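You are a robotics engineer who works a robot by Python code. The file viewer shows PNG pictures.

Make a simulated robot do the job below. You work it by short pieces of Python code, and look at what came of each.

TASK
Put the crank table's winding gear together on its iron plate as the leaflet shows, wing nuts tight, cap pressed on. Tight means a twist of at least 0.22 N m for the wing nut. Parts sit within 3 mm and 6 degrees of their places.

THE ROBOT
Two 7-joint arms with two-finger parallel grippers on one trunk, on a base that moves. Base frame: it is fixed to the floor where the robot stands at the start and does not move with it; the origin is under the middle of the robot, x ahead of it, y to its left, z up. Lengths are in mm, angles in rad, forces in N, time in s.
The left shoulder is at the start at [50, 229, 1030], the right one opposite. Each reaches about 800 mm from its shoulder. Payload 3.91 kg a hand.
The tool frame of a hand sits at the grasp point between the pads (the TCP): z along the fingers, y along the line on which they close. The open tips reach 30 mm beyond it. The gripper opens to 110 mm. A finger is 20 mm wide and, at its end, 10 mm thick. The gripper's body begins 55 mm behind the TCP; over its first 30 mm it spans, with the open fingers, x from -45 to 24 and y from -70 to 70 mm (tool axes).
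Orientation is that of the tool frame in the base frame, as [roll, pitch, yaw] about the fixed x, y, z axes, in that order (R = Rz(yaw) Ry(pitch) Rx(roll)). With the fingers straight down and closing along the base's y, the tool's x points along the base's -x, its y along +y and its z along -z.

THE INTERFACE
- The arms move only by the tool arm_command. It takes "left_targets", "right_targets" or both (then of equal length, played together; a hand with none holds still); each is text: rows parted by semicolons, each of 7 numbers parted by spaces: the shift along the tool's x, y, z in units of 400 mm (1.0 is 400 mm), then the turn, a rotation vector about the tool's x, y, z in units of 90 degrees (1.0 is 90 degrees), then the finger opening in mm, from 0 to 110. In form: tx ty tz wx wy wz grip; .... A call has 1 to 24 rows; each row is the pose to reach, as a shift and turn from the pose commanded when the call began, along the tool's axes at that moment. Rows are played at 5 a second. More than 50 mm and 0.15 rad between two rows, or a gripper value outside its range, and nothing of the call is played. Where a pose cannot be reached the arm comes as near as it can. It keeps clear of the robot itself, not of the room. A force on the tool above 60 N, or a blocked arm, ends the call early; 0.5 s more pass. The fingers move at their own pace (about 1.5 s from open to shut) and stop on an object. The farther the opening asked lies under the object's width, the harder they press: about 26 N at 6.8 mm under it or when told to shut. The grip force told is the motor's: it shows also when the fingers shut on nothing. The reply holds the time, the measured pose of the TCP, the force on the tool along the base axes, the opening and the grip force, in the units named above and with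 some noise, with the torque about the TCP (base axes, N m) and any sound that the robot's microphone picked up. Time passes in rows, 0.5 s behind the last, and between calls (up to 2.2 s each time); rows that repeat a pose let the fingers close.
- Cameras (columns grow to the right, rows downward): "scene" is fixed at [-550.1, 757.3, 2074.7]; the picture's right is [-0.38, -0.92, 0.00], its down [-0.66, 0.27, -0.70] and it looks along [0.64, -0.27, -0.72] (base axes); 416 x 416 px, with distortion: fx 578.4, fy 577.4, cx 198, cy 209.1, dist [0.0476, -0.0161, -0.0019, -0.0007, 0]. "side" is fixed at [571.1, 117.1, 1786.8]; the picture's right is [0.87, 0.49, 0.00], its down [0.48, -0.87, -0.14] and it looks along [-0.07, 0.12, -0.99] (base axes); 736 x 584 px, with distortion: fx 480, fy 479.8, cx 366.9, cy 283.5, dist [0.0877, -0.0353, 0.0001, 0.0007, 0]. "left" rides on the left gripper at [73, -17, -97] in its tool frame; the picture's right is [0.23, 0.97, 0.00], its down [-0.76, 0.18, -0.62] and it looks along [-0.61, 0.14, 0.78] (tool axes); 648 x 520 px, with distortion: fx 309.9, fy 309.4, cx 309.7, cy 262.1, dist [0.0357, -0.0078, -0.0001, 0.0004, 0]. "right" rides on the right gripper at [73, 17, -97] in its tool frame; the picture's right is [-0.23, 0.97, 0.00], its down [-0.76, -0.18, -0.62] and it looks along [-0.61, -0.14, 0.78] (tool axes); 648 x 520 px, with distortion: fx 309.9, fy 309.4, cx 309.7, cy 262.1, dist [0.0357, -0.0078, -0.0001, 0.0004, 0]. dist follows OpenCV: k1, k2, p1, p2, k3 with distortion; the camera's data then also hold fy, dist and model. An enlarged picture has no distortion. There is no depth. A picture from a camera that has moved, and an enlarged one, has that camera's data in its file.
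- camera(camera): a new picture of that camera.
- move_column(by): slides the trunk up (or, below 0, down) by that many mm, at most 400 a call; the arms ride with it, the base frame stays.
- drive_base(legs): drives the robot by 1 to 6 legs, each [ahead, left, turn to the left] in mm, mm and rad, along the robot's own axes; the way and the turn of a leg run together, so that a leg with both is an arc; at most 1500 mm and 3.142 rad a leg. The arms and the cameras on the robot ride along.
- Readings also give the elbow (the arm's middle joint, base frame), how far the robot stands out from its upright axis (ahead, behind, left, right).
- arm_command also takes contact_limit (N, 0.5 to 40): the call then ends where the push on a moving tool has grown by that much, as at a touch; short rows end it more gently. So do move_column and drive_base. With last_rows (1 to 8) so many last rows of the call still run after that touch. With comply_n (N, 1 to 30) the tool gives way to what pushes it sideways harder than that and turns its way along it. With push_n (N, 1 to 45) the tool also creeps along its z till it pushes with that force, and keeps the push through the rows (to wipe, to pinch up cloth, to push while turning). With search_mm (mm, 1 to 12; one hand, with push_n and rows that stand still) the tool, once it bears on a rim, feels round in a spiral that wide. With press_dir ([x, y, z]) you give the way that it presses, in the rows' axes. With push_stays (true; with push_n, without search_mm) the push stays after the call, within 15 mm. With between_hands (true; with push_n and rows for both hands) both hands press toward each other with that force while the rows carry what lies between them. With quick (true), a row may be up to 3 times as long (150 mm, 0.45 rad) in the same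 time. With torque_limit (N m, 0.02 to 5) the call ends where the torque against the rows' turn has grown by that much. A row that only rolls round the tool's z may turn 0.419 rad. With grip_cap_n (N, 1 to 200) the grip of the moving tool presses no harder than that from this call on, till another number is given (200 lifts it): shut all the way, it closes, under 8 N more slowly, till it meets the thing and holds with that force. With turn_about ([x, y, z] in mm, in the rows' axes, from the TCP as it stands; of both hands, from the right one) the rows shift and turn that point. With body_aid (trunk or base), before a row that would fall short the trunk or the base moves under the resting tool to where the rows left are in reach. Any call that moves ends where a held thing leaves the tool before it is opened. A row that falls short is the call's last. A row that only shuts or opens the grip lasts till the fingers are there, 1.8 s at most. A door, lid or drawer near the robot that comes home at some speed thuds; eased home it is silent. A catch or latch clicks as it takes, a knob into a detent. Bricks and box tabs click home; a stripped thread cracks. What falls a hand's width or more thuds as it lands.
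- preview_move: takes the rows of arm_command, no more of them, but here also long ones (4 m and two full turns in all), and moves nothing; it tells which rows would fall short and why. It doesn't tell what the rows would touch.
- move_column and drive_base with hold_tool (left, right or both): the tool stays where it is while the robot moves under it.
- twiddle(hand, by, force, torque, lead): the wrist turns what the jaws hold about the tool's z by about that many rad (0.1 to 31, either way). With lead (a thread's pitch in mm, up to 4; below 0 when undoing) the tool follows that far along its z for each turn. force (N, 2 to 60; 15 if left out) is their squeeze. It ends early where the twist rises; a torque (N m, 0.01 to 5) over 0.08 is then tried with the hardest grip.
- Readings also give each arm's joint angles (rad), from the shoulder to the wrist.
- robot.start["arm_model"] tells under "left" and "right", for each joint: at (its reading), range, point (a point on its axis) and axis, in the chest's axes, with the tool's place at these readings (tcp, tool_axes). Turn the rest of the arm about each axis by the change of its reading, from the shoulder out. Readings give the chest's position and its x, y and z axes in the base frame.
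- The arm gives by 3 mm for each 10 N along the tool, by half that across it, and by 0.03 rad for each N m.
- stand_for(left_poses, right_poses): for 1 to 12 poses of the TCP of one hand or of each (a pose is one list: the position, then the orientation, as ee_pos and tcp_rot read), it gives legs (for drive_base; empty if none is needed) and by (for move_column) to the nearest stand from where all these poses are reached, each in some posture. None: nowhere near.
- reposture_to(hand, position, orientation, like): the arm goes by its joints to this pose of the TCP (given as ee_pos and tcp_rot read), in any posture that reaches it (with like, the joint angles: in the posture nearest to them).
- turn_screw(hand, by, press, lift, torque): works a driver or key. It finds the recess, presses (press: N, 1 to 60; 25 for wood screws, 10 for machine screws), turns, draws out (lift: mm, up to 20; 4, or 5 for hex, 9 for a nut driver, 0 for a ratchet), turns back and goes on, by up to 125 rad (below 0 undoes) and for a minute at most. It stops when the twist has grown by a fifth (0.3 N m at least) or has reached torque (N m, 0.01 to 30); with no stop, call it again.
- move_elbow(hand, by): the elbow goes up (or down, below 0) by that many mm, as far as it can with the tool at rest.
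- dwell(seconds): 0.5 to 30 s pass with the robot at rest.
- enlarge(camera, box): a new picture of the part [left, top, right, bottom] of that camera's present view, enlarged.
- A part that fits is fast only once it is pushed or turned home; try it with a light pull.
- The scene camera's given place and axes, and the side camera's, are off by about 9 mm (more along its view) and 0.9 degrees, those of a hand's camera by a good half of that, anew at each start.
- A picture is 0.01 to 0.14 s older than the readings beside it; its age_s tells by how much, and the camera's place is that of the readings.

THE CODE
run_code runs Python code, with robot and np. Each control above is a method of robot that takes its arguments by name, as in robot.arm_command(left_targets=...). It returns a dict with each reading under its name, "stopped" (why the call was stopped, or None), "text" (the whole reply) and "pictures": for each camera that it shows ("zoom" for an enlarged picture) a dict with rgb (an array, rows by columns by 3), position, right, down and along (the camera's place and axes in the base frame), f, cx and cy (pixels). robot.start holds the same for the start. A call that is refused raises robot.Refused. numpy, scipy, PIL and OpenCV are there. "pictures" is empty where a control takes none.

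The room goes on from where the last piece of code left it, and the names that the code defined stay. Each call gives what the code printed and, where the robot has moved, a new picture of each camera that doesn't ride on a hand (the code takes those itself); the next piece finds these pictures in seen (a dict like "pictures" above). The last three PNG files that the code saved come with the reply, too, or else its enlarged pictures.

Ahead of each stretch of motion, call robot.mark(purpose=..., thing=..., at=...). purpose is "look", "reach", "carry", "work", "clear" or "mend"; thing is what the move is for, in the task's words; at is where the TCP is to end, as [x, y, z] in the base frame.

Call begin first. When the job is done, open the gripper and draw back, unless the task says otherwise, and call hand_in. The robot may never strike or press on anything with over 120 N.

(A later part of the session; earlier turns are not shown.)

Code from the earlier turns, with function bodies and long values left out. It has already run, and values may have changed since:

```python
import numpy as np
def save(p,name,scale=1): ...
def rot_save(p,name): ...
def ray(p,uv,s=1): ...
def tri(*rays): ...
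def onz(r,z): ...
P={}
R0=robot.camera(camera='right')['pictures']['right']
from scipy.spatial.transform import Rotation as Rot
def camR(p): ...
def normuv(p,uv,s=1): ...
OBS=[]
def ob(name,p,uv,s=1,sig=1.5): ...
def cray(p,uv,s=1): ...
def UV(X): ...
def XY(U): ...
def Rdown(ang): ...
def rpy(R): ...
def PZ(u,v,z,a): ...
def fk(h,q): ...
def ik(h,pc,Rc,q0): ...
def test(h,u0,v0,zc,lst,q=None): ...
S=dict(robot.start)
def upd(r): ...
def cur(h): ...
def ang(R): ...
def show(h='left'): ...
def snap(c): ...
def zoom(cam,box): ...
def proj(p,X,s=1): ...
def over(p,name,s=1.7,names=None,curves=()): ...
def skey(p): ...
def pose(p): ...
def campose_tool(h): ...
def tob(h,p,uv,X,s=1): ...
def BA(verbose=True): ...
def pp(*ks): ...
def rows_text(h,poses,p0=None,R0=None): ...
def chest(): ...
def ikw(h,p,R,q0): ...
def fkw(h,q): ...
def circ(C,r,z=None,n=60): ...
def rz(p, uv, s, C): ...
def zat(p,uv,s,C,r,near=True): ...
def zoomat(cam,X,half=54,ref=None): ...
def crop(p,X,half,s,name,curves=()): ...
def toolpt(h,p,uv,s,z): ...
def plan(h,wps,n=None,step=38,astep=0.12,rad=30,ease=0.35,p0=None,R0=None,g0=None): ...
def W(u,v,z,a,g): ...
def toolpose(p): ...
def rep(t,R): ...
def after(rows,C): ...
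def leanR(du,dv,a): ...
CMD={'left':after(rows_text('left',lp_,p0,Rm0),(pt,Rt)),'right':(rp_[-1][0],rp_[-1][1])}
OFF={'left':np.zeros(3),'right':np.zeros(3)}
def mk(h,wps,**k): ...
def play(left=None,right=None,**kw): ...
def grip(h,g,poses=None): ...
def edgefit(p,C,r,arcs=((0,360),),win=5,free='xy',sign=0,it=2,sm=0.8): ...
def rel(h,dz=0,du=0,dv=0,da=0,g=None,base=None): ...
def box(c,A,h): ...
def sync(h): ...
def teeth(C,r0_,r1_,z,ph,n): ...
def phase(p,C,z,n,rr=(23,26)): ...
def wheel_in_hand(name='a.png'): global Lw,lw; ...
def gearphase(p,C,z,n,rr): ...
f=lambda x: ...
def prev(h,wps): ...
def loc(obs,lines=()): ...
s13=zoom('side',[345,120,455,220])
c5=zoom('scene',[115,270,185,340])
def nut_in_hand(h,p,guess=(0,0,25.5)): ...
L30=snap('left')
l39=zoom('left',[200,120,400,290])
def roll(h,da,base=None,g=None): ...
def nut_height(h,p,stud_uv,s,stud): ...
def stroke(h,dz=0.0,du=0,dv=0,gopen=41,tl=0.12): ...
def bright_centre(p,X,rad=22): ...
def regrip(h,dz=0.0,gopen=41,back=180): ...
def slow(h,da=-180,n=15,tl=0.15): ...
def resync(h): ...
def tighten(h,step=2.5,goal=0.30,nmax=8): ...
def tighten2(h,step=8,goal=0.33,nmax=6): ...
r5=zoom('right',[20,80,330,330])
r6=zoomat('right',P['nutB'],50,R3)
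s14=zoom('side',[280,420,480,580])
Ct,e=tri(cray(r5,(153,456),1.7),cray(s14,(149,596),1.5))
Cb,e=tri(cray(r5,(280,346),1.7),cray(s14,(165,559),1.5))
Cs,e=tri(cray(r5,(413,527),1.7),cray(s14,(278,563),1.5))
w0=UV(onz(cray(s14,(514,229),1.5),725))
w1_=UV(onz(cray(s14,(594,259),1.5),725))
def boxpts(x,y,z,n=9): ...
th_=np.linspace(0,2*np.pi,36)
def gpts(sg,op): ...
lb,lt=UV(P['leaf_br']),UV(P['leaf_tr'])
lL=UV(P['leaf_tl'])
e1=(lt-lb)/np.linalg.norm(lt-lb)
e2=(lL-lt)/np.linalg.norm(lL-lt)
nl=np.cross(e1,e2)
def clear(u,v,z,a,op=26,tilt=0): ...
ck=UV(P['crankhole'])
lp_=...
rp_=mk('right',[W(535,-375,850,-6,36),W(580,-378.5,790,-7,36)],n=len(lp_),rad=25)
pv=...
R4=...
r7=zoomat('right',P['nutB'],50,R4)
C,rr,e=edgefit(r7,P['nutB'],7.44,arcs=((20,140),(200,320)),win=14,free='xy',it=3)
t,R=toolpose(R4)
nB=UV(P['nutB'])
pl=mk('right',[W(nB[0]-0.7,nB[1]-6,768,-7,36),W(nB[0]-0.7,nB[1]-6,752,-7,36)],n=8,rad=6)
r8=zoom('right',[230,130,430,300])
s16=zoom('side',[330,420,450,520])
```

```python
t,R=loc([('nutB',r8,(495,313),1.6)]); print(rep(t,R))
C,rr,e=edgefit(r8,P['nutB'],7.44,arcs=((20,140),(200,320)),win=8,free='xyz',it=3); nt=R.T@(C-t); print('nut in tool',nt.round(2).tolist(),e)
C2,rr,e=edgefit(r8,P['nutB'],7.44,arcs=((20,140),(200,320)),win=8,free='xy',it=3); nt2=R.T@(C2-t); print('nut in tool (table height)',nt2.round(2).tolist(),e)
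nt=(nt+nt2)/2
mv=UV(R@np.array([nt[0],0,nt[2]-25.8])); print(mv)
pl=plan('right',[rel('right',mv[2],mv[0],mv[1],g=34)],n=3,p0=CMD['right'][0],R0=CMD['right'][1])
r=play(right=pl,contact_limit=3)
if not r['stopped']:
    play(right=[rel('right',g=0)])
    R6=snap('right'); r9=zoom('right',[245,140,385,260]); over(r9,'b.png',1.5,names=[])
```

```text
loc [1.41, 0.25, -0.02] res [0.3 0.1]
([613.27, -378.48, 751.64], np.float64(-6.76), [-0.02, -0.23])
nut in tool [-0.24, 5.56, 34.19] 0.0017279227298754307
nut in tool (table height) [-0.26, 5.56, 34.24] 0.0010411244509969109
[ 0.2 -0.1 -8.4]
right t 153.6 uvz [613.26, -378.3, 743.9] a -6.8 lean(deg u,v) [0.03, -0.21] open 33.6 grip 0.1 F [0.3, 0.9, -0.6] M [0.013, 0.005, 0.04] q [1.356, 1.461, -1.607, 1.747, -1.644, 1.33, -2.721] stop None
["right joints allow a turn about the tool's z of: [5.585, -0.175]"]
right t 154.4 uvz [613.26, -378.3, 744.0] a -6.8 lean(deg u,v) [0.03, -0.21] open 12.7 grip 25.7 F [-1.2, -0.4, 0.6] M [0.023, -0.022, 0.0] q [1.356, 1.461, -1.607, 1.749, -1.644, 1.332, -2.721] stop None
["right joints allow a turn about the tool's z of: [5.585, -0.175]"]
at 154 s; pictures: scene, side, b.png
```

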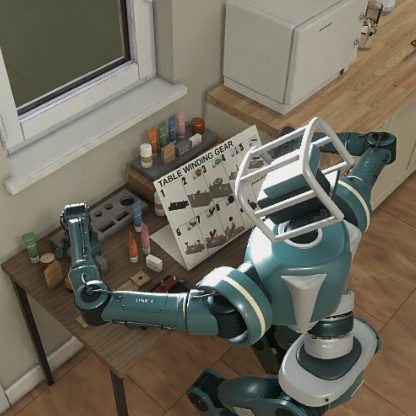

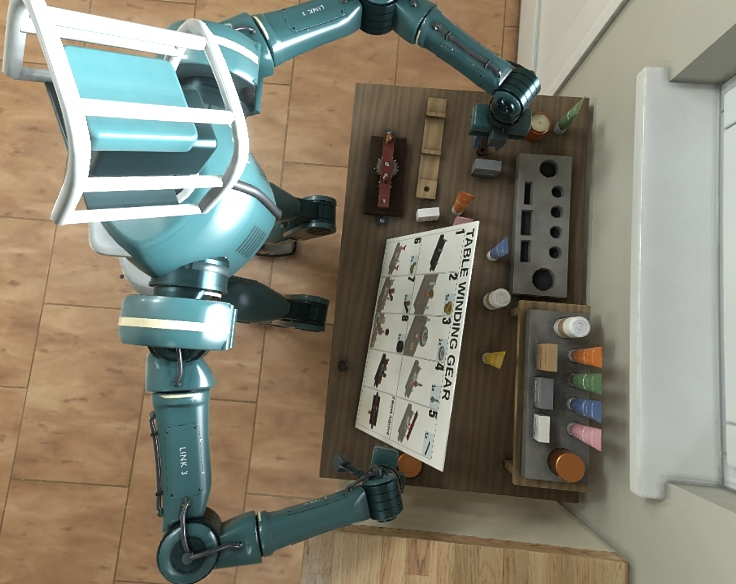

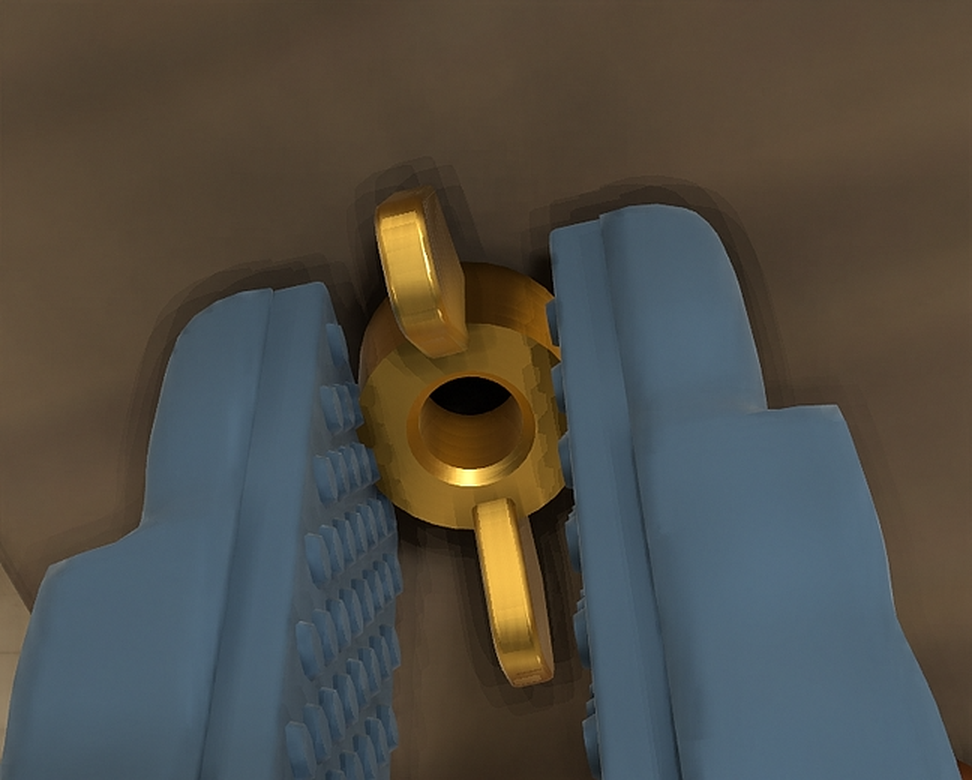

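```python
NH2=nut_in_hand('right',r9,(0,0,26))
sB=UV(P['studB_top'])
robot.mark(purpose='carry',thing='wing nut',at=[float(x) for x in XY([sB[0],sB[1],795])])
OFF['right']=XY([-0.3,0,-0.4])
p1=[rel('right',d_,du) for d_,du in ((2,0),(6,0),(13,-1),(23,-6),(34,-18),(45,-36))]
p2=plan('right',[(p+OFF['right'],R,g) for p,R,g in [W(535,-375,820,-7,0),W(522,-300,835,-6,0),W(535,120,838,0,0),W(sB[0],sB[1],830,0,0),W(sB[0],sB[1],810,0,0)]],p0=p1[-1][0],R0=p1[-1][1],g0=0,n=18,rad=22,step=40)
pl=p1+p2; print(max(np.linalg.norm(a[0]-b[0]) for a,b in zip(pl,pl[1:])),[UV(x[0]).round(0).tolist() for x in pl[4:12]])
pv=robot.preview_move(right_targets=rows_text('right',pl,*CMD['right'])); print(pv['text'])
if 'every row' in pv['text']:
    play(right=pl)
    R7=snap('right'); print(over(R7,'a.png',1.7)); r10=zoom('right',[200,90,440,290]); print(over(r10,'b.png',1.7))
```

```text
nut in tool [-0.31, -0.03, 26.0] 0.024 free z [-0.47, -0.06, 26.3] 0.023
37.73367038715459 [[595.0, -379.0, 777.0], [577.0, -379.0, 788.0], [561.0, -377.0, 800.0], [534.0, -364.0, 821.0], [527.0, -328.0, 829.0], [522.0, -291.0, 834.0], [523.0, -253.0, 835.0], [524.0, -216.0, 835.0]]
every row is in reach
right t 159.6 uvz [573.02, 185.15, 811.5] a 0.08 lean(deg u,v) [-0.06, -0.03] open 12.7 grip 26.1 F [-0.1, -0.9, -0.3] M [0.008, 0.018, -0.04] q [1.522, -0.009, -1.585, 1.662, -1.62, 1.562, -1.468] stop None
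["right joints allow a turn about the tool's z of: [4.538, -1.396]"]
{'axle_top': (851, 233), 'bathsoap1': (852, 631), 'bathsoap2': (834, 687), 'br3': (1005, 422), 'br4': (845, 444), 'bush': (784, 521), 'crankhole': (885, 581), 'facesoap': (590, 556), 'hole': (674, 229), 'knobtop': (1083, 637), 'orangetop1': (661, 788), 'orangetop2': (645, 821), 'piniontop': (737, 580), 'pinktop1': (514, 795), 'pinktop2': (524, 828), 'platecornerA2': (1031, 267), 'platecornerB1': (437, 141), 'platecornerB2': (507, 376), 'screwB': (444, 277), 'standhole': (687, 447), 'studB_top': (532, 323), 'wheel': (632, 652)}
{'hole': (887, 195), 'platecornerB2': (455, 575), 'screwB': (289, 318), 'standhole': (923, 763), 'studB_top': (521, 438)}
at 160 s; pictures: scene, side, a.png, b.png
```

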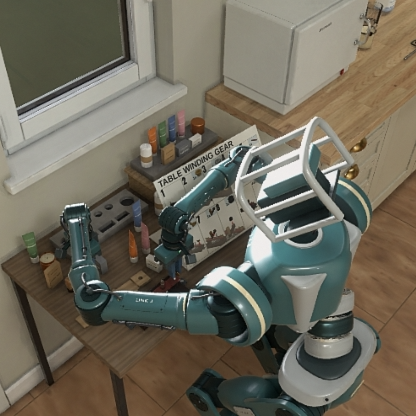

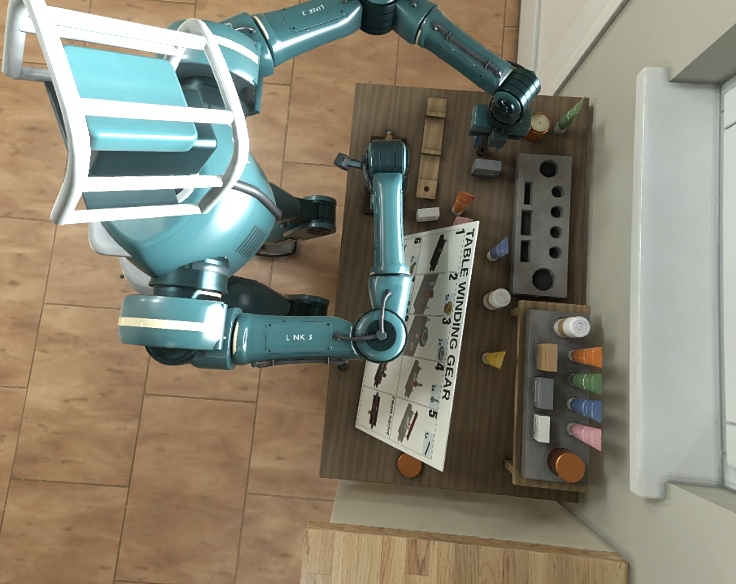

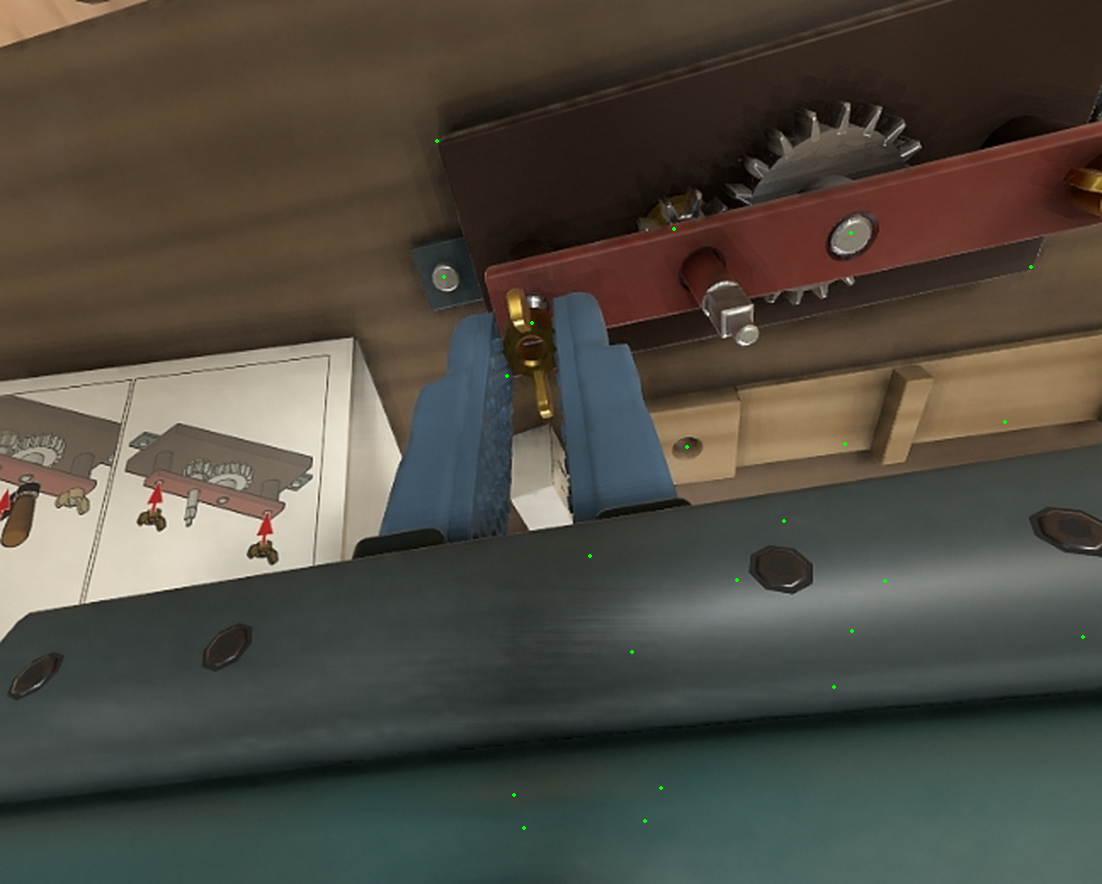

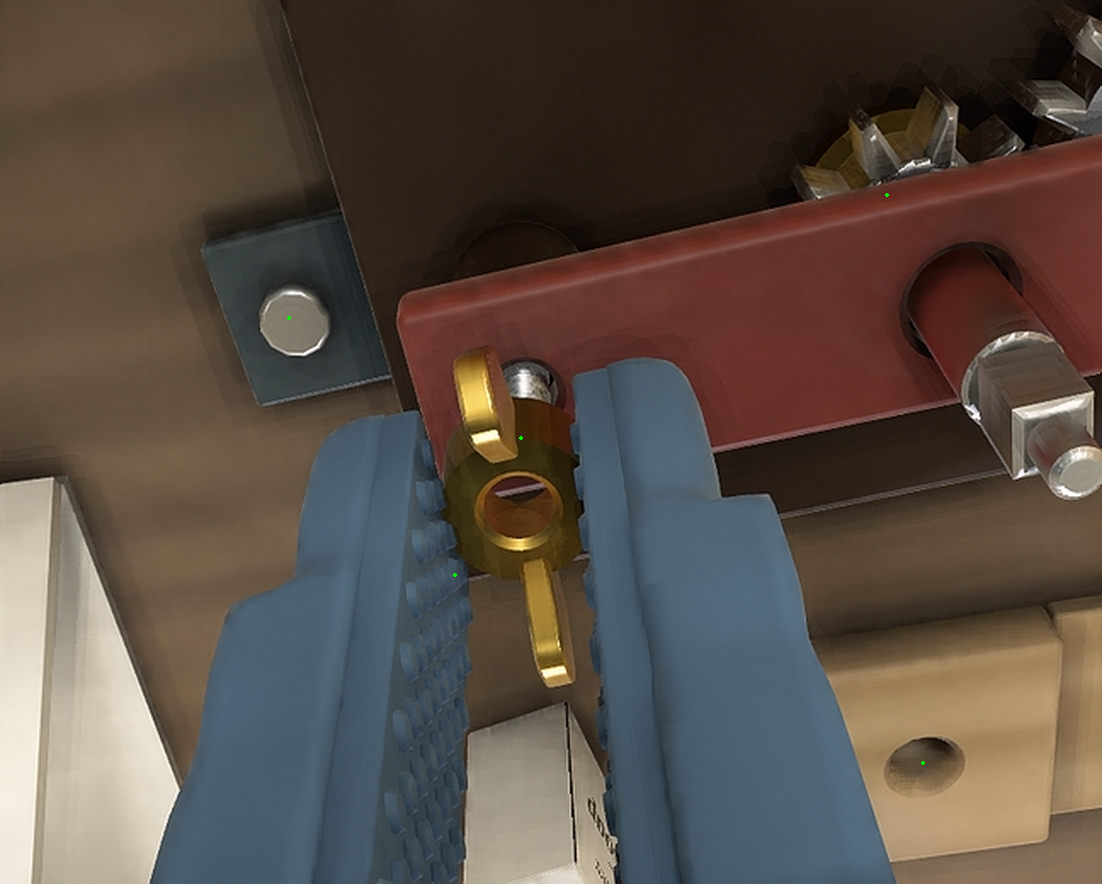

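```python
ob('screwB',r10,(294,321),1.7,2); ob('standhole',r10,(924,767),1.7,2); ob('pin',r10,(1079,471),1.7,2); ob('axle_top',R7,(852,236),1.7,1.5); ob('platecornerB1',R7,(439,142),1.7,2)
ob('pin',s13,(429,469),1.5); ob('pin',c5,(615,123),2.2); ob('pin',L30,(191,487),1.7,1.5); ob('axle_top',l39,(65,535),1.7,2); ob('screwA',l39,(857,142),1.7,2); ob('studB_top',L30,(105,463),1.7,1.5)
BA(); pp('studB_top','pin','hole','crankhole','cap')
t,R=toolpose(R7); print(rep(t,R),rep(*CMD['right']))
sq=[UV(onz(cray(r10,uv,1.7),786.0)) for uv in [(1013,412),(1093,391),(1015,480)]]; print('square',sq,np.degrees(np.arctan2(*(sq[1]-sq[0])[1::-1])),np.degrees(np.arctan2(*(sq[2]-sq[0])[1::-1])))
NH2=nut_in_hand('right',r10,(-0.35,0,26.1))
nb=t+R@(NH2+[0,0,8.8]); e_=UV(P['studB_top']-nb); print('nut bottom',UV(nb),'to go',e_)
p_=CMD['right'][0]+XY([e_[0],e_[1],0]); R_=CMD['right'][1]
pl=[(p_+[0,0,dz],R_,0) for dz in np.array([-2.5,-5,-7.5,-9.5,-11,-12.5,-14,-15.5,-17,-19])*(-e_[2]+11.5)/19]
r=play(right=pl,contact_limit=3)
R8=snap('right'); r11=zoom('right',[200,90,440,290]); print(over(r11,'b.png',1.7))
```

```text
side [3.  2.6 0.9] [-0.47, -0.34, -0.14]
scene [-2.2 -0.2 -7. ] [1.41, 0.48, -0.18]
left [-1.4  1.8  4.1] [-0.26, 0.69, 0.22]
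right [-1.8  5.  13.2] [-0.36, 0.17, 0.06]
rms 0.46 tool [ 0.9  0.1  0.6  0.7 -0.4  0.1 -1.   1.  -0.4 -0.   0.7  1.1 -0.5 -0.4 -0.4  1.4  2.   0.7 -0.7 -0.5 -1.6  0.7  1.3 -0.6  1.4 -0.2 -1.8  0.1]
  studB_top [575.57, 185.17, 767.26]
  pin [575.66, 233.01, 794.39]
  hole [575.53, 232.78, 721.43]
  crankhole [791.18, 334.06, 719.87]
  cap [517.04, -180.77, 720.47]
([573.6, 184.91, 810.7], np.float64(-0.01), [-0.05, -0.12]) ([575.14, 185.17, 809.6], np.float64(0.0), [0.0, 0.0])
square [array([573.5, 229.9, 786. ]), array([573.1, 236.7, 786. ]), array([580.4, 230.1, 786. ])] 93.5800019050142 1.4226452943995038
nut in tool [-0.38, -0.1, 26.1] 0.046 free z [-0.36, -0.1, 26.08] 0.047
nut bottom [573.9 184.7 775.8] to go [ 1.6  0.4 -8.5]
right t 162.1 uvz [574.7, 185.7, 795.8] a 0.08 lean(deg u,v) [-0.06, -0.03] open 12.7 grip 26.2 F [0.2, 0.5, 0.9] M [0.063, -0.007, -0.03] q [1.499, -0.009, -1.609, 1.651, -1.644, 1.538, -1.475] stop stopped in row 10 (right hand): the force on the tool changed by as much as was asked; the commanded pose now lies on the row's line, as far along as the tool got
["right joints allow a turn about the tool's z of: [4.538, -1.396]", "stopped in row 10 (right hand): the force on the tool changed by as much as was asked; the commanded pose now lies on the row's line, as far along as the tool got"]
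{'hole': (912, 223), 'platecornerB2': (446, 624), 'screwB': (268, 352), 'standhole': (942, 817), 'studB_top': (516, 497)}
at 162 s; pictures: scene, side, b.png
```

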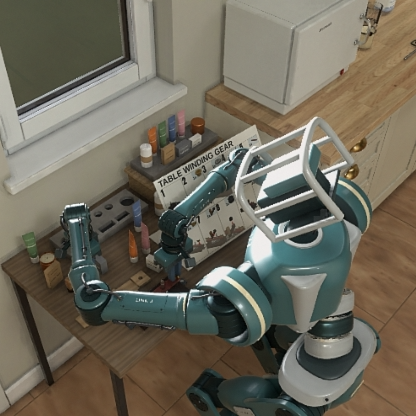

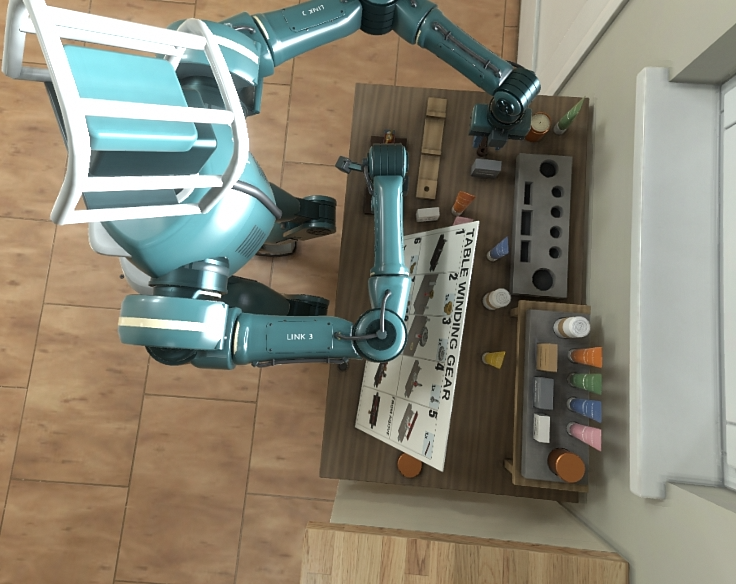

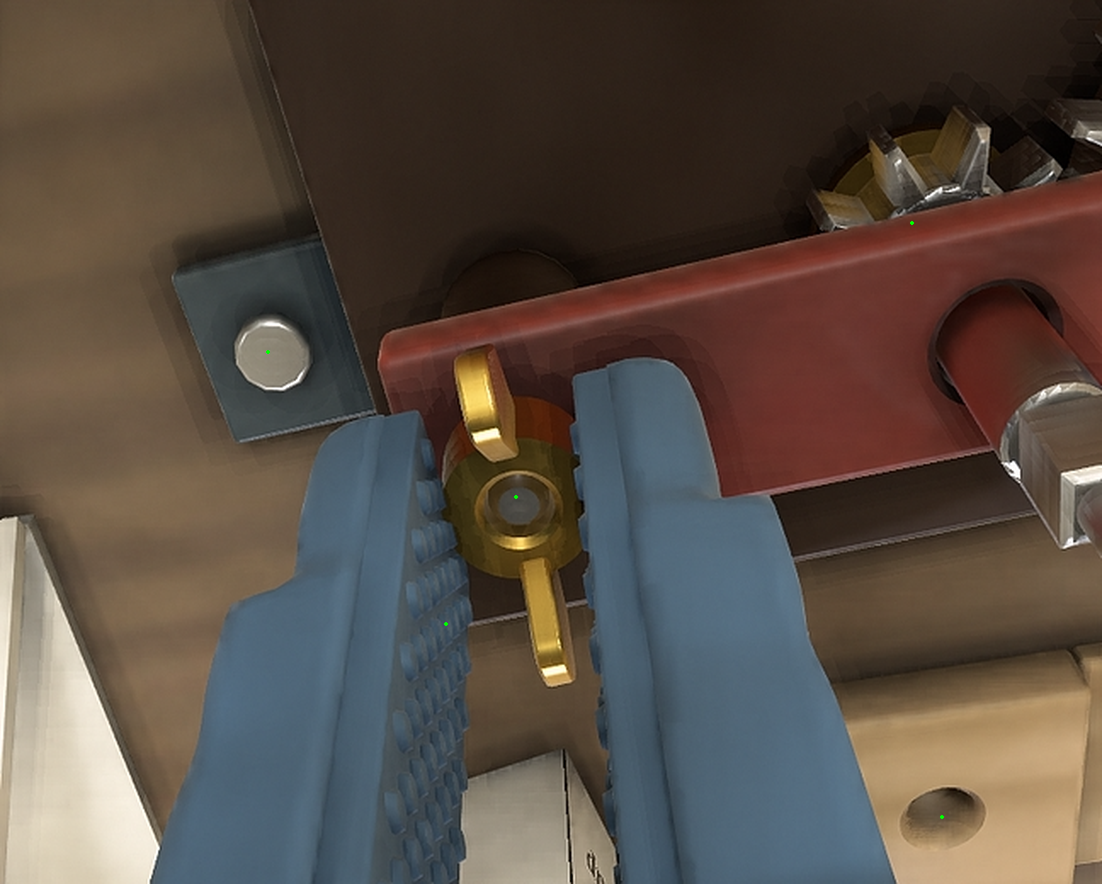

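```python
t,R=loc([('studB_top',r11,(517,505),1.7),('screwB',r11,(273,355),1.7),('standhole',r11,(943,820),1.7)]); print(rep(t,R),rep(*CMD['right']))
nut_height('right',r11,(517,505),1.7,'studB_top')
CMD['right']=(np.r_[CMD['right'][0][:2],t[2]-1.0],CMD['right'][1])
robot.mark(purpose='work',thing='wing nut',at=[float(x) for x in XY([sB[0],sB[1],790])])
b_=rel('right',-1.3)
pl=[b_]+roll('right',-180,base=b_[:2]); print(robot.preview_move(right_targets=rows_text('right',pl,*CMD['right']))['text'])
r=play(right=pl,torque_limit=0.15)
R9=snap('right'); r12=zoom('right',[200,90,440,290]); over(r12,'a.png',1.7,names=[])
if not r['stopped']:
    r=stroke('right',0.3,gopen=40)
if not r['stopped']:
    r=stroke('right',-0.5,gopen=40)
R10=snap('right'); r13=zoom('right',[200,90,440,290]); over(r13,'b.png',1.7,names=[])
```

```text
loc [-0.21, -0.53, -0.48] res [ 0.8 -0.9 -1.1  0.9 -0.1  0.2]
([575.06, 185.18, 795.17], np.float64(0.0), [0.04, 0.06]) ([576.77, 185.6, 789.55], np.float64(0.0), [0.0, 0.0])
loc [-0.07, -0.71, -0.13] res [-0.  -0.2]
nut top z 768.31 tool z 794.77 fit 0.054
every row is in reach
right t 164.3 uvz [576.07, 186.29, 795.6] a 179.81 lean(deg u,v) [0.0, 0.15] open 12.7 grip 25.6 F [-2.5, 1.5, 2.7] M [0.142, 0.046, 0.02] q [1.401, -0.009, -1.52, 1.649, -1.735, 1.634, 1.656] stop None
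["right joints allow a turn about the tool's z of: [1.396, -4.538]"]
right t 167.8 uvz [576.02, 186.2, 795.2] a -0.04 lean(deg u,v) [0.17, 0.21] open 12.8 grip 26.3 F [-1.1, 1.2, -0.1] M [0.0, 0.0, -0.01] q [1.508, -0.007, -1.621, 1.655, -1.642, 1.522, -1.473] stop None
["right joints allow a turn about the tool's z of: [4.538, -1.396]"]
right t 169.9 uvz [574.38, 185.96, 793.6] a 179.81 lean(deg u,v) [0.06, 0.38] open 12.7 grip 25.9 F [-0.8, 2.0, -0.4] M [-0.023, 0.022, 0.04] q [1.398, -0.005, -1.525, 1.653, -1.738, 1.625, 1.658] stop None
["right joints allow a turn about the tool's z of: [1.396, -4.538]"]
right t 173.4 uvz [574.64, 186.06, 793.3] a 0.13 lean(deg u,v) [0.17, -0.03] open 12.8 grip 26.6 F [-0.2, 1.3, -0.4] M [0.048, 0.033, 0.06] q [1.506, -0.01, -1.628, 1.651, -1.642, 1.52, -1.475] stop None
["right joints allow a turn about the tool's z of: [4.538, -1.396]"]
right t 175.5 uvz [574.58, 186.42, 792.5] a 179.81 lean(deg u,v) [0.11, 0.03] open 12.7 grip 26.3 F [-2.1, 2.5, 0.3] M [0.046, -0.021, 0.01] q [1.384, -0.009, -1.52, 1.648, -1.752, 1.634, 1.655] stop None
["right joints allow a turn about the tool's z of: [1.396, -4.538]"]
at 175 s; pictures: scene, side, a.png, b.png
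```

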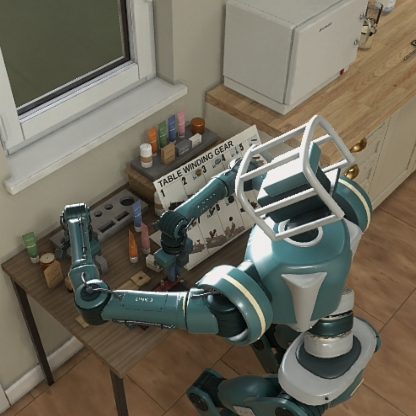

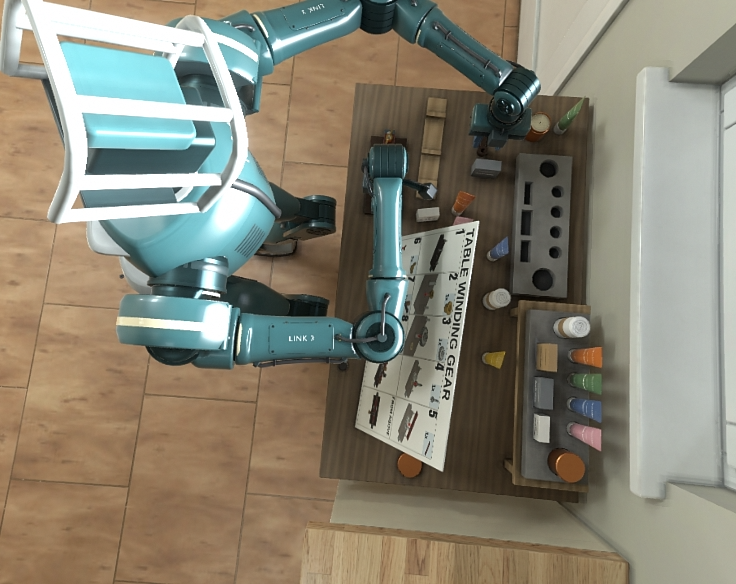

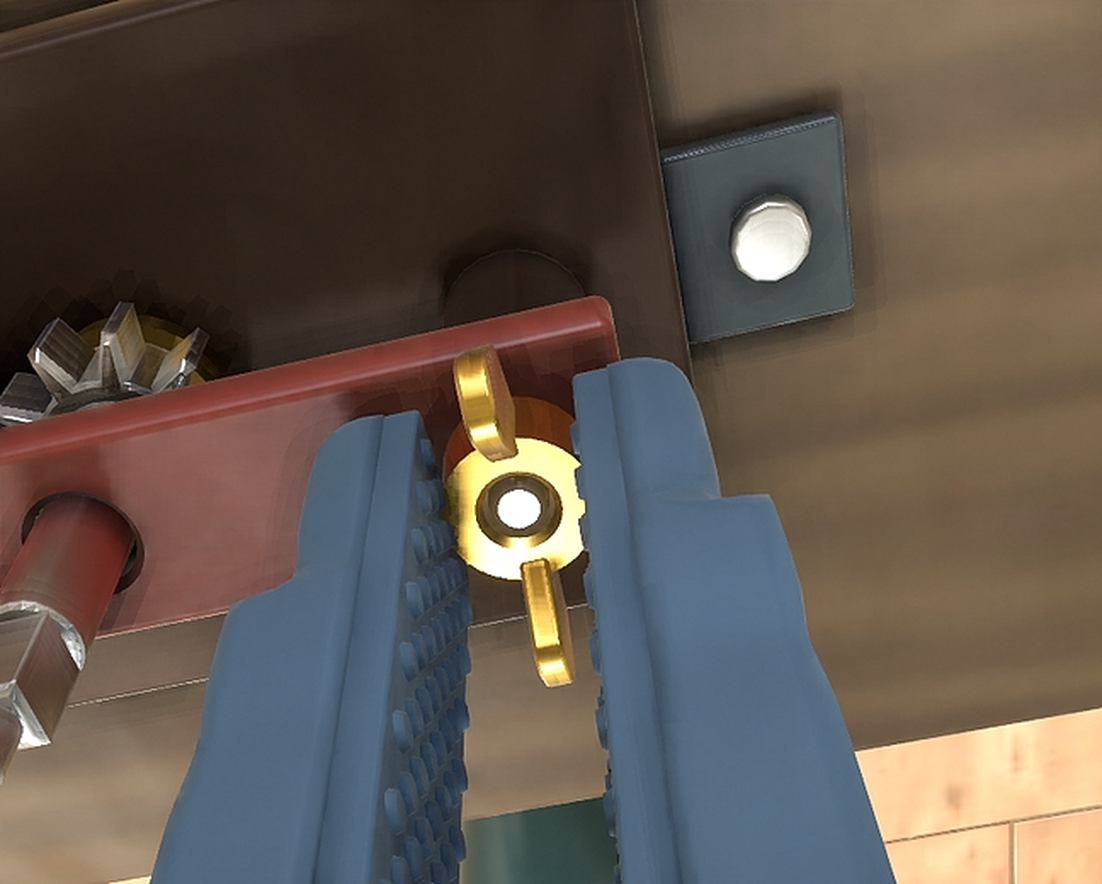

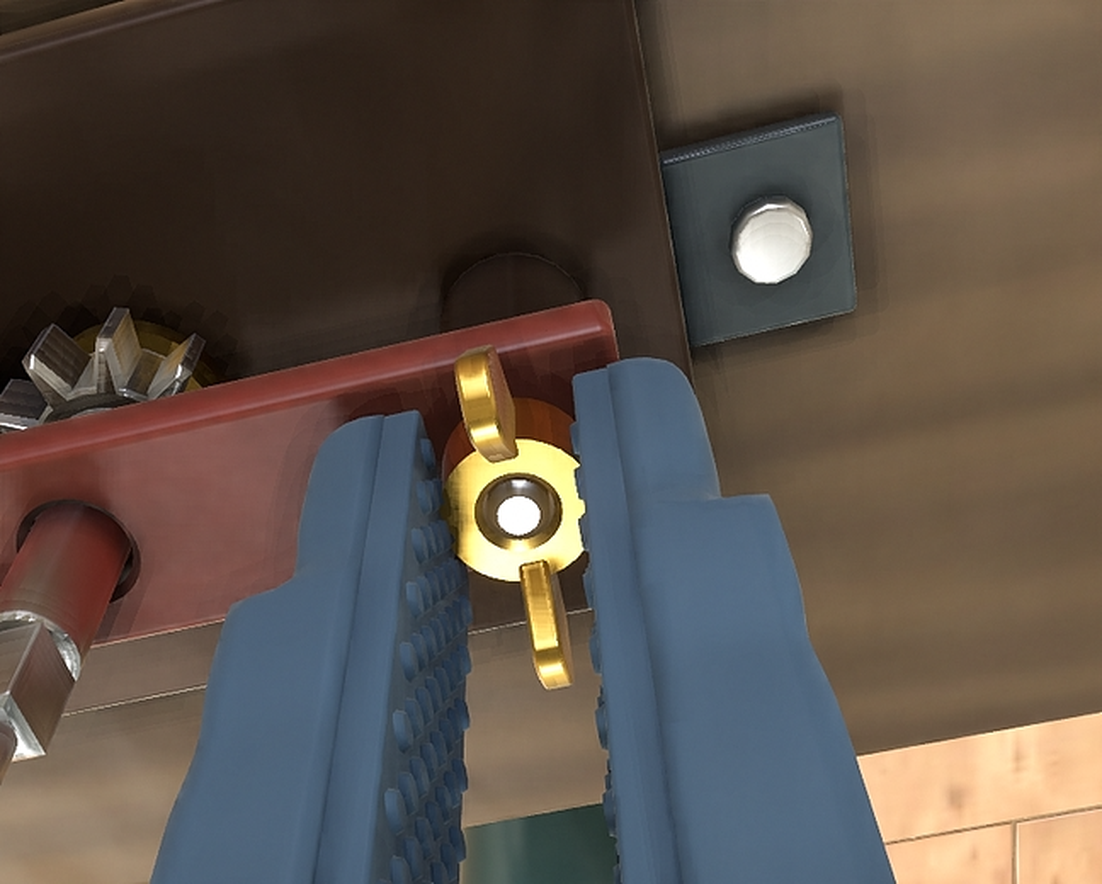

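```python
for p,uv in ((r12,(517,509)),(r13,(518,515))):
    loc([('studB_top',p,uv,1.7)]); c,n=bright_centre(p,P['studB_top'],15); nut_height('right',p,tuple(c),1,'studB_top')
for i,dz in enumerate((-0.5,-0.5,-0.5,-0.45,-0.4,-0.3)):
    if i<4: r=stroke('right',dz,gopen=40)
    else: regrip('right',dz,gopen=40); r=slow('right',n=12,tl=0.14)
    if r['stopped'] or S['right_moment'][2]>0.14: break
R11=snap('right'); r14=zoom('right',[200,90,440,290]); over(r14,'b.png',1.7,names=[])
```

```text
loc [0.42, -0.37, -0.07] res [ 0.1 -0.1]
loc [0.28, -0.29, -0.06] res [ 0.1 -0.1]
nut top z 767.75 tool z 795.26 fit 0.039
loc [1.77, -0.68, -0.14] res [ 0.4 -0.2]
loc [1.66, -0.64, -0.13] res [ 0.6 -0.2]
nut top z 766.77 tool z 792.81 fit 0.038
right t 179.0 uvz [574.36, 186.41, 792.2] a -0.09 lean(deg u,v) [0.17, 0.21] open 12.8 grip 26.6 F [0.3, 0.7, 0.1] M [-0.006, 0.036, 0.0] q [1.499, -0.007, -1.632, 1.653, -1.649, 1.511, -1.471] stop None
["right joints allow a turn about the tool's z of: [4.538, -1.396]"]
right t 181.6 uvz [574.63, 185.07, 792.9] a -179.78 lean(deg u,v) [-0.11, 0.09] open 12.7 grip 26.1 F [-0.6, 0.4, -0.7] M [0.005, -0.013, -0.03] q [1.386, -0.009, -1.532, 1.646, -1.751, 1.621, 1.648] stop None
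["right joints allow a turn about the tool's z of: [1.396, -4.538]"]
right t 185.2 uvz [576.34, 186.17, 794.5] a -0.09 lean(deg u,v) [0.4, 0.32] open 12.8 grip 26.4 F [0.2, 2.4, -0.3] M [0.072, -0.011, 0.05] q [1.489, -0.007, -1.628, 1.651, -1.662, 1.518, -1.473] stop None
["right joints allow a turn about the tool's z of: [4.538, -1.396]"]
right t 187.3 uvz [575.13, 186.17, 792.0] a -179.78 lean(deg u,v) [-0.17, 0.38] open 12.7 grip 26.2 F [-1.1, 3.2, 0.3] M [-0.046, 0.043, 0.04] q [1.395, -0.005, -1.525, 1.653, -1.74, 1.625, 1.651] stop None
["right joints allow a turn about the tool's z of: [1.396, -4.538]"]
right t 191.4 uvz [575.75, 186.33, 791.7] a 0.02 lean(deg u,v) [0.11, 0.03] open 12.7 grip 26.2 F [-0.5, 0.2, 3.1] M [-0.041, 0.007, -0.01] q [1.504, -0.009, -1.63, 1.649, -1.644, 1.515, -1.473] stop None
["right joints allow a turn about the tool's z of: [4.538, -1.396]"]
right t 193.4 uvz [574.63, 186.51, 792.6] a -179.9 lean(deg u,v) [-0.23, 0.09] open 12.7 grip 25.7 F [-1.8, 3.0, 0.9] M [0.0, 0.0, 0.02] q [1.405, -0.009, -1.538, 1.648, -1.73, 1.618, 1.653] stop None
["right joints allow a turn about the tool's z of: [1.396, -4.538]"]
right t 197.0 uvz [576.19, 186.57, 791.6] a -0.15 lean(deg u,v) [0.0, 0.21] open 12.8 grip 25.9 F [0.4, 2.3, 0.7] M [0.081, -0.015, 0.01] q [1.506, -0.009, -1.635, 1.649, -1.641, 1.51, -1.473] stop None
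["right joints allow a turn about the tool's z of: [4.538, -1.396]"]
right t 199.1 uvz [575.18, 187.24, 790.4] a -179.9 lean(deg u,v) [-0.06, 0.09] open 12.7 grip 26.1 F [-1.7, 3.5, 0.4] M [0.017, 0.036, 0.03] q [1.403, -0.009, -1.541, 1.648, -1.733, 1.614, 1.655] stop None
["right joints allow a turn about the tool's z of: [1.396, -4.538]"]
right t 202.6 uvz [576.19, 185.36, 792.3] a 0.19 lean(deg u,v) [-0.12, 0.21] open 12.8 grip 25.9 F [0.3, 1.3, 1.0] M [0.037, -0.039, 0.04] q [1.506, -0.009, -1.639, 1.648, -1.639, 1.506, -1.48] stop None
["right joints allow a turn about the tool's z of: [4.538, -1.396]"]
right t 205.5 uvz [573.84, 187.19, 791.5] a 179.87 lean(deg u,v) [0.06, 0.03] open 12.7 grip 26.0 F [-2.4, 2.2, -0.3] M [0.03, 0.041, 0.14] q [1.398, -0.009, -1.541, 1.648, -1.74, 1.614, 1.655] stop None
["right joints allow a turn about the tool's z of: [1.396, -4.538]"]
right t 209.0 uvz [576.03, 185.98, 791.8] a 0.19 lean(deg u,v) [-0.06, 0.09] open 12.8 grip 26.5 F [1.1, 0.5, 0.7] M [0.037, -0.039, 0.01] q [1.506, -0.012, -1.644, 1.644, -1.639, 1.503, -1.482] stop None
["right joints allow a turn about the tool's z of: [4.538, -1.396]"]
right t 210.0 uvz [576.17, 185.8, 791.8] a -21.81 lean(deg u,v) [-0.19, -0.02] open 12.7 grip 26.0 F [0.2, -0.1, 0.6] M [0.1, -0.045, -0.08] q [1.497, -0.01, -1.627, 1.646, -1.644, 1.522, -1.098] stop stopped in row 3 (right hand): the torque grew by the amount asked; the commanded pose is now the measured one
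["right joints allow a turn about the tool's z of: [4.189, -1.745]", 'stopped in row 3 (right hand): the torque grew by the amount asked; the commanded pose is now the measured one']
at 210 s; pictures: scene, side, b.png
```

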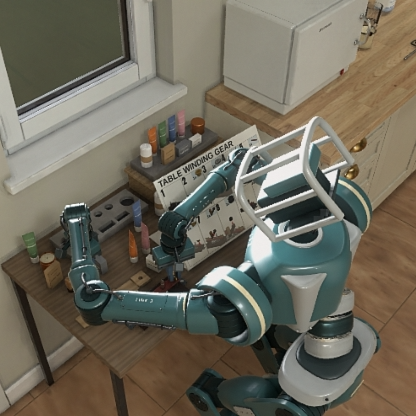

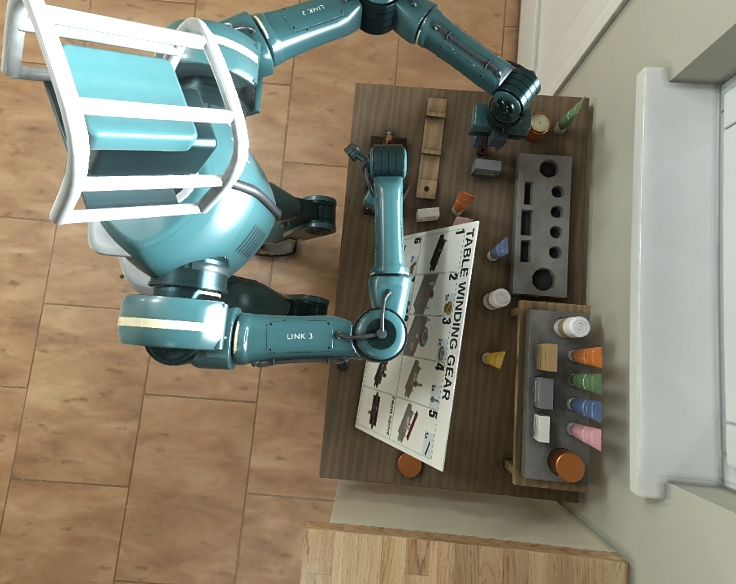

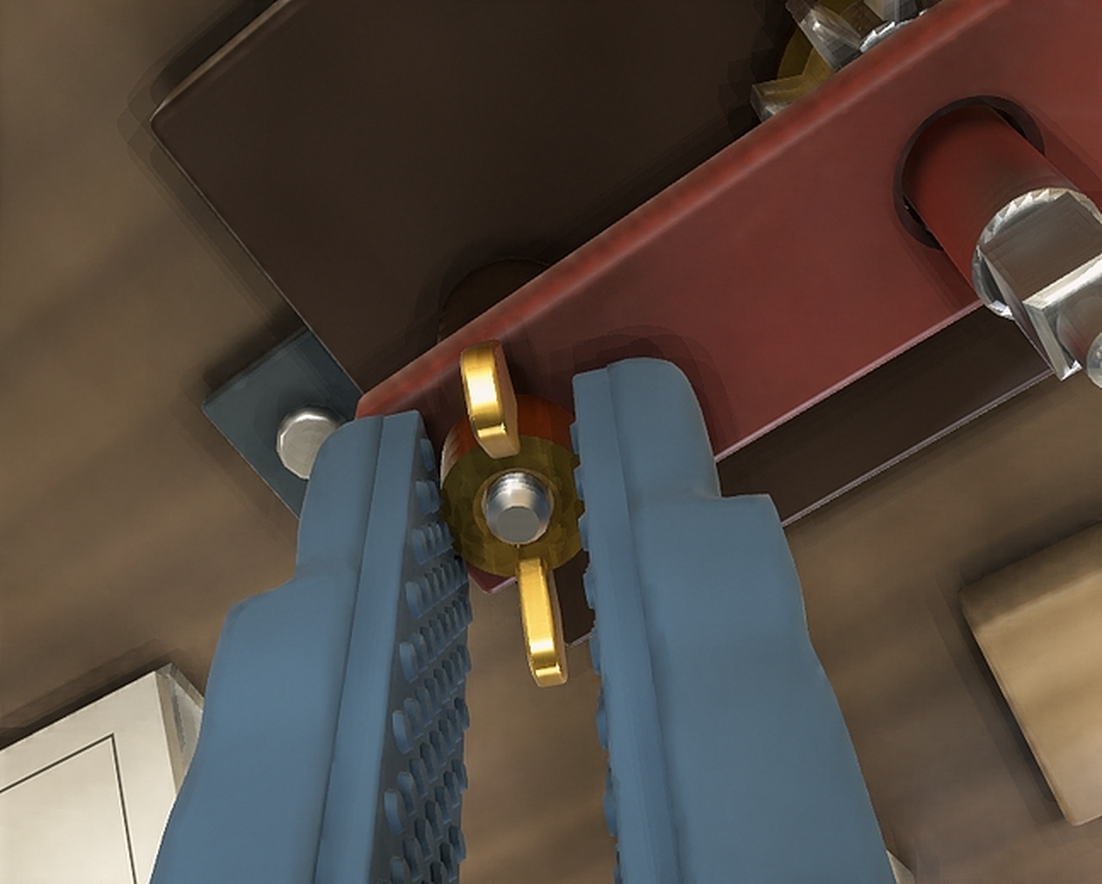

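```python
resync('right')
r=play(right=[rel('right',da=-x) for x in (6,14,22,30,38,46,54,60,64)])
if S['right_moment'][2]<0.33: tighten2('right',nmax=5)
R12=snap('right'); r15=zoom('right',[200,90,440,290]); over(r15,'b.png',1.7,names=[])
```

```text
right t 212.2 uvz [575.63, 186.05, 791.8] a -85.02 lean(deg u,v) [0.02, 0.17] open 14.1 grip 25.9 F [0.1, 0.3, -0.6] M [-0.024, 0.044, 0.25] q [1.475, -0.007, -1.604, 1.649, -1.669, 1.543, 0.005] stop None
["right joints allow a turn about the tool's z of: [3.142, -2.967]"]
right t 212.9 uvz [575.72, 186.01, 791.8] a -92.81 lean(deg u,v) [-0.03, 0.17] open 14.0 grip 26.9 F [-1.3, 3.2, -0.7] M [-0.036, -0.006, 0.29] q [1.471, -0.007, -1.602, 1.649, -1.672, 1.545, 0.14] stop None
["right joints allow a turn about the tool's z of: [2.967, -3.142]"]
right t 213.6 uvz [575.72, 186.01, 791.8] a -100.89 lean(deg u,v) [0.08, 0.22] open 14.1 grip 26.1 F [-1.1, 2.7, -0.4] M [-0.049, -0.011, 0.34] q [1.468, -0.007, -1.599, 1.649, -1.676, 1.548, 0.283] stop None
["right joints allow a turn about the tool's z of: [2.793, -3.142]"]
at 214 s; pictures: scene, side, b.png
```

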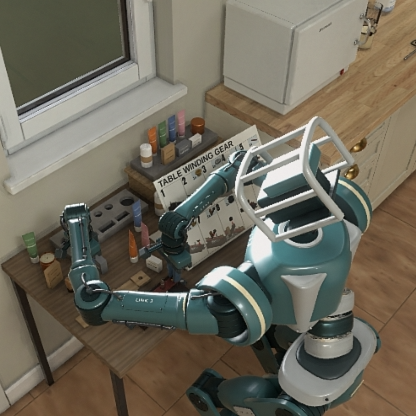

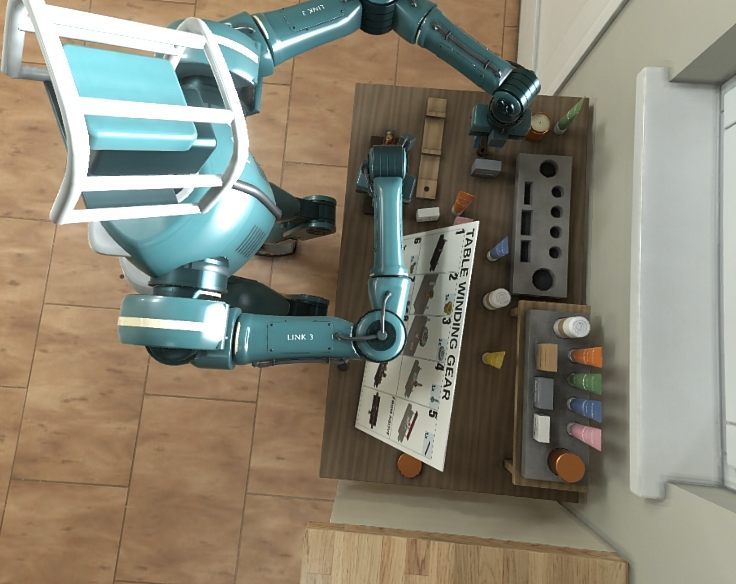

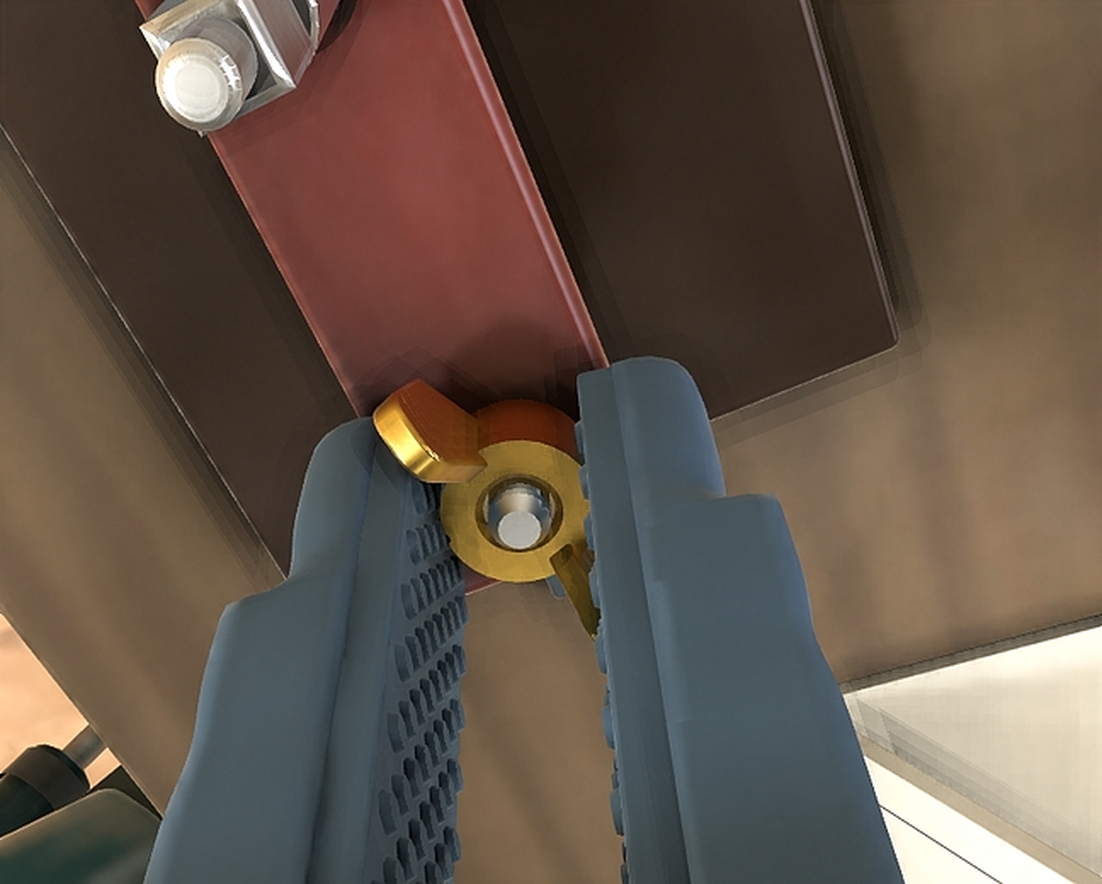

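```python
t,R=loc([('studB_top',r15,(518,529),1.7),('pin',r15,(195,88),1.7),('platecornerB2',r15,(897,345),1.7)]); print(rep(t,R))
r16=zoomat('right',P['pin']-[0,0,8],50,R12); over(r16,'a.png',1.5,names=['pin'])
L43=snap('left'); l51=zoomat('left',P['crankhole'],45,L43); over(l51,'b.png',1.5,names=['crankhole'])
l52=zoom('left',[230,0,450,220]); over(l52,'c.png',1.5,names=['crankhole'])
```

```text
loc [0.24, -0.61, -0.81] res [ 0.7 -0.3 -0.6  0.6  0.5 -1. ]
([575.73, 185.65, 790.54], np.float64(-100.81), [-0.01, 0.27])
at 214 s; pictures: a.png, b.png, c.png
```

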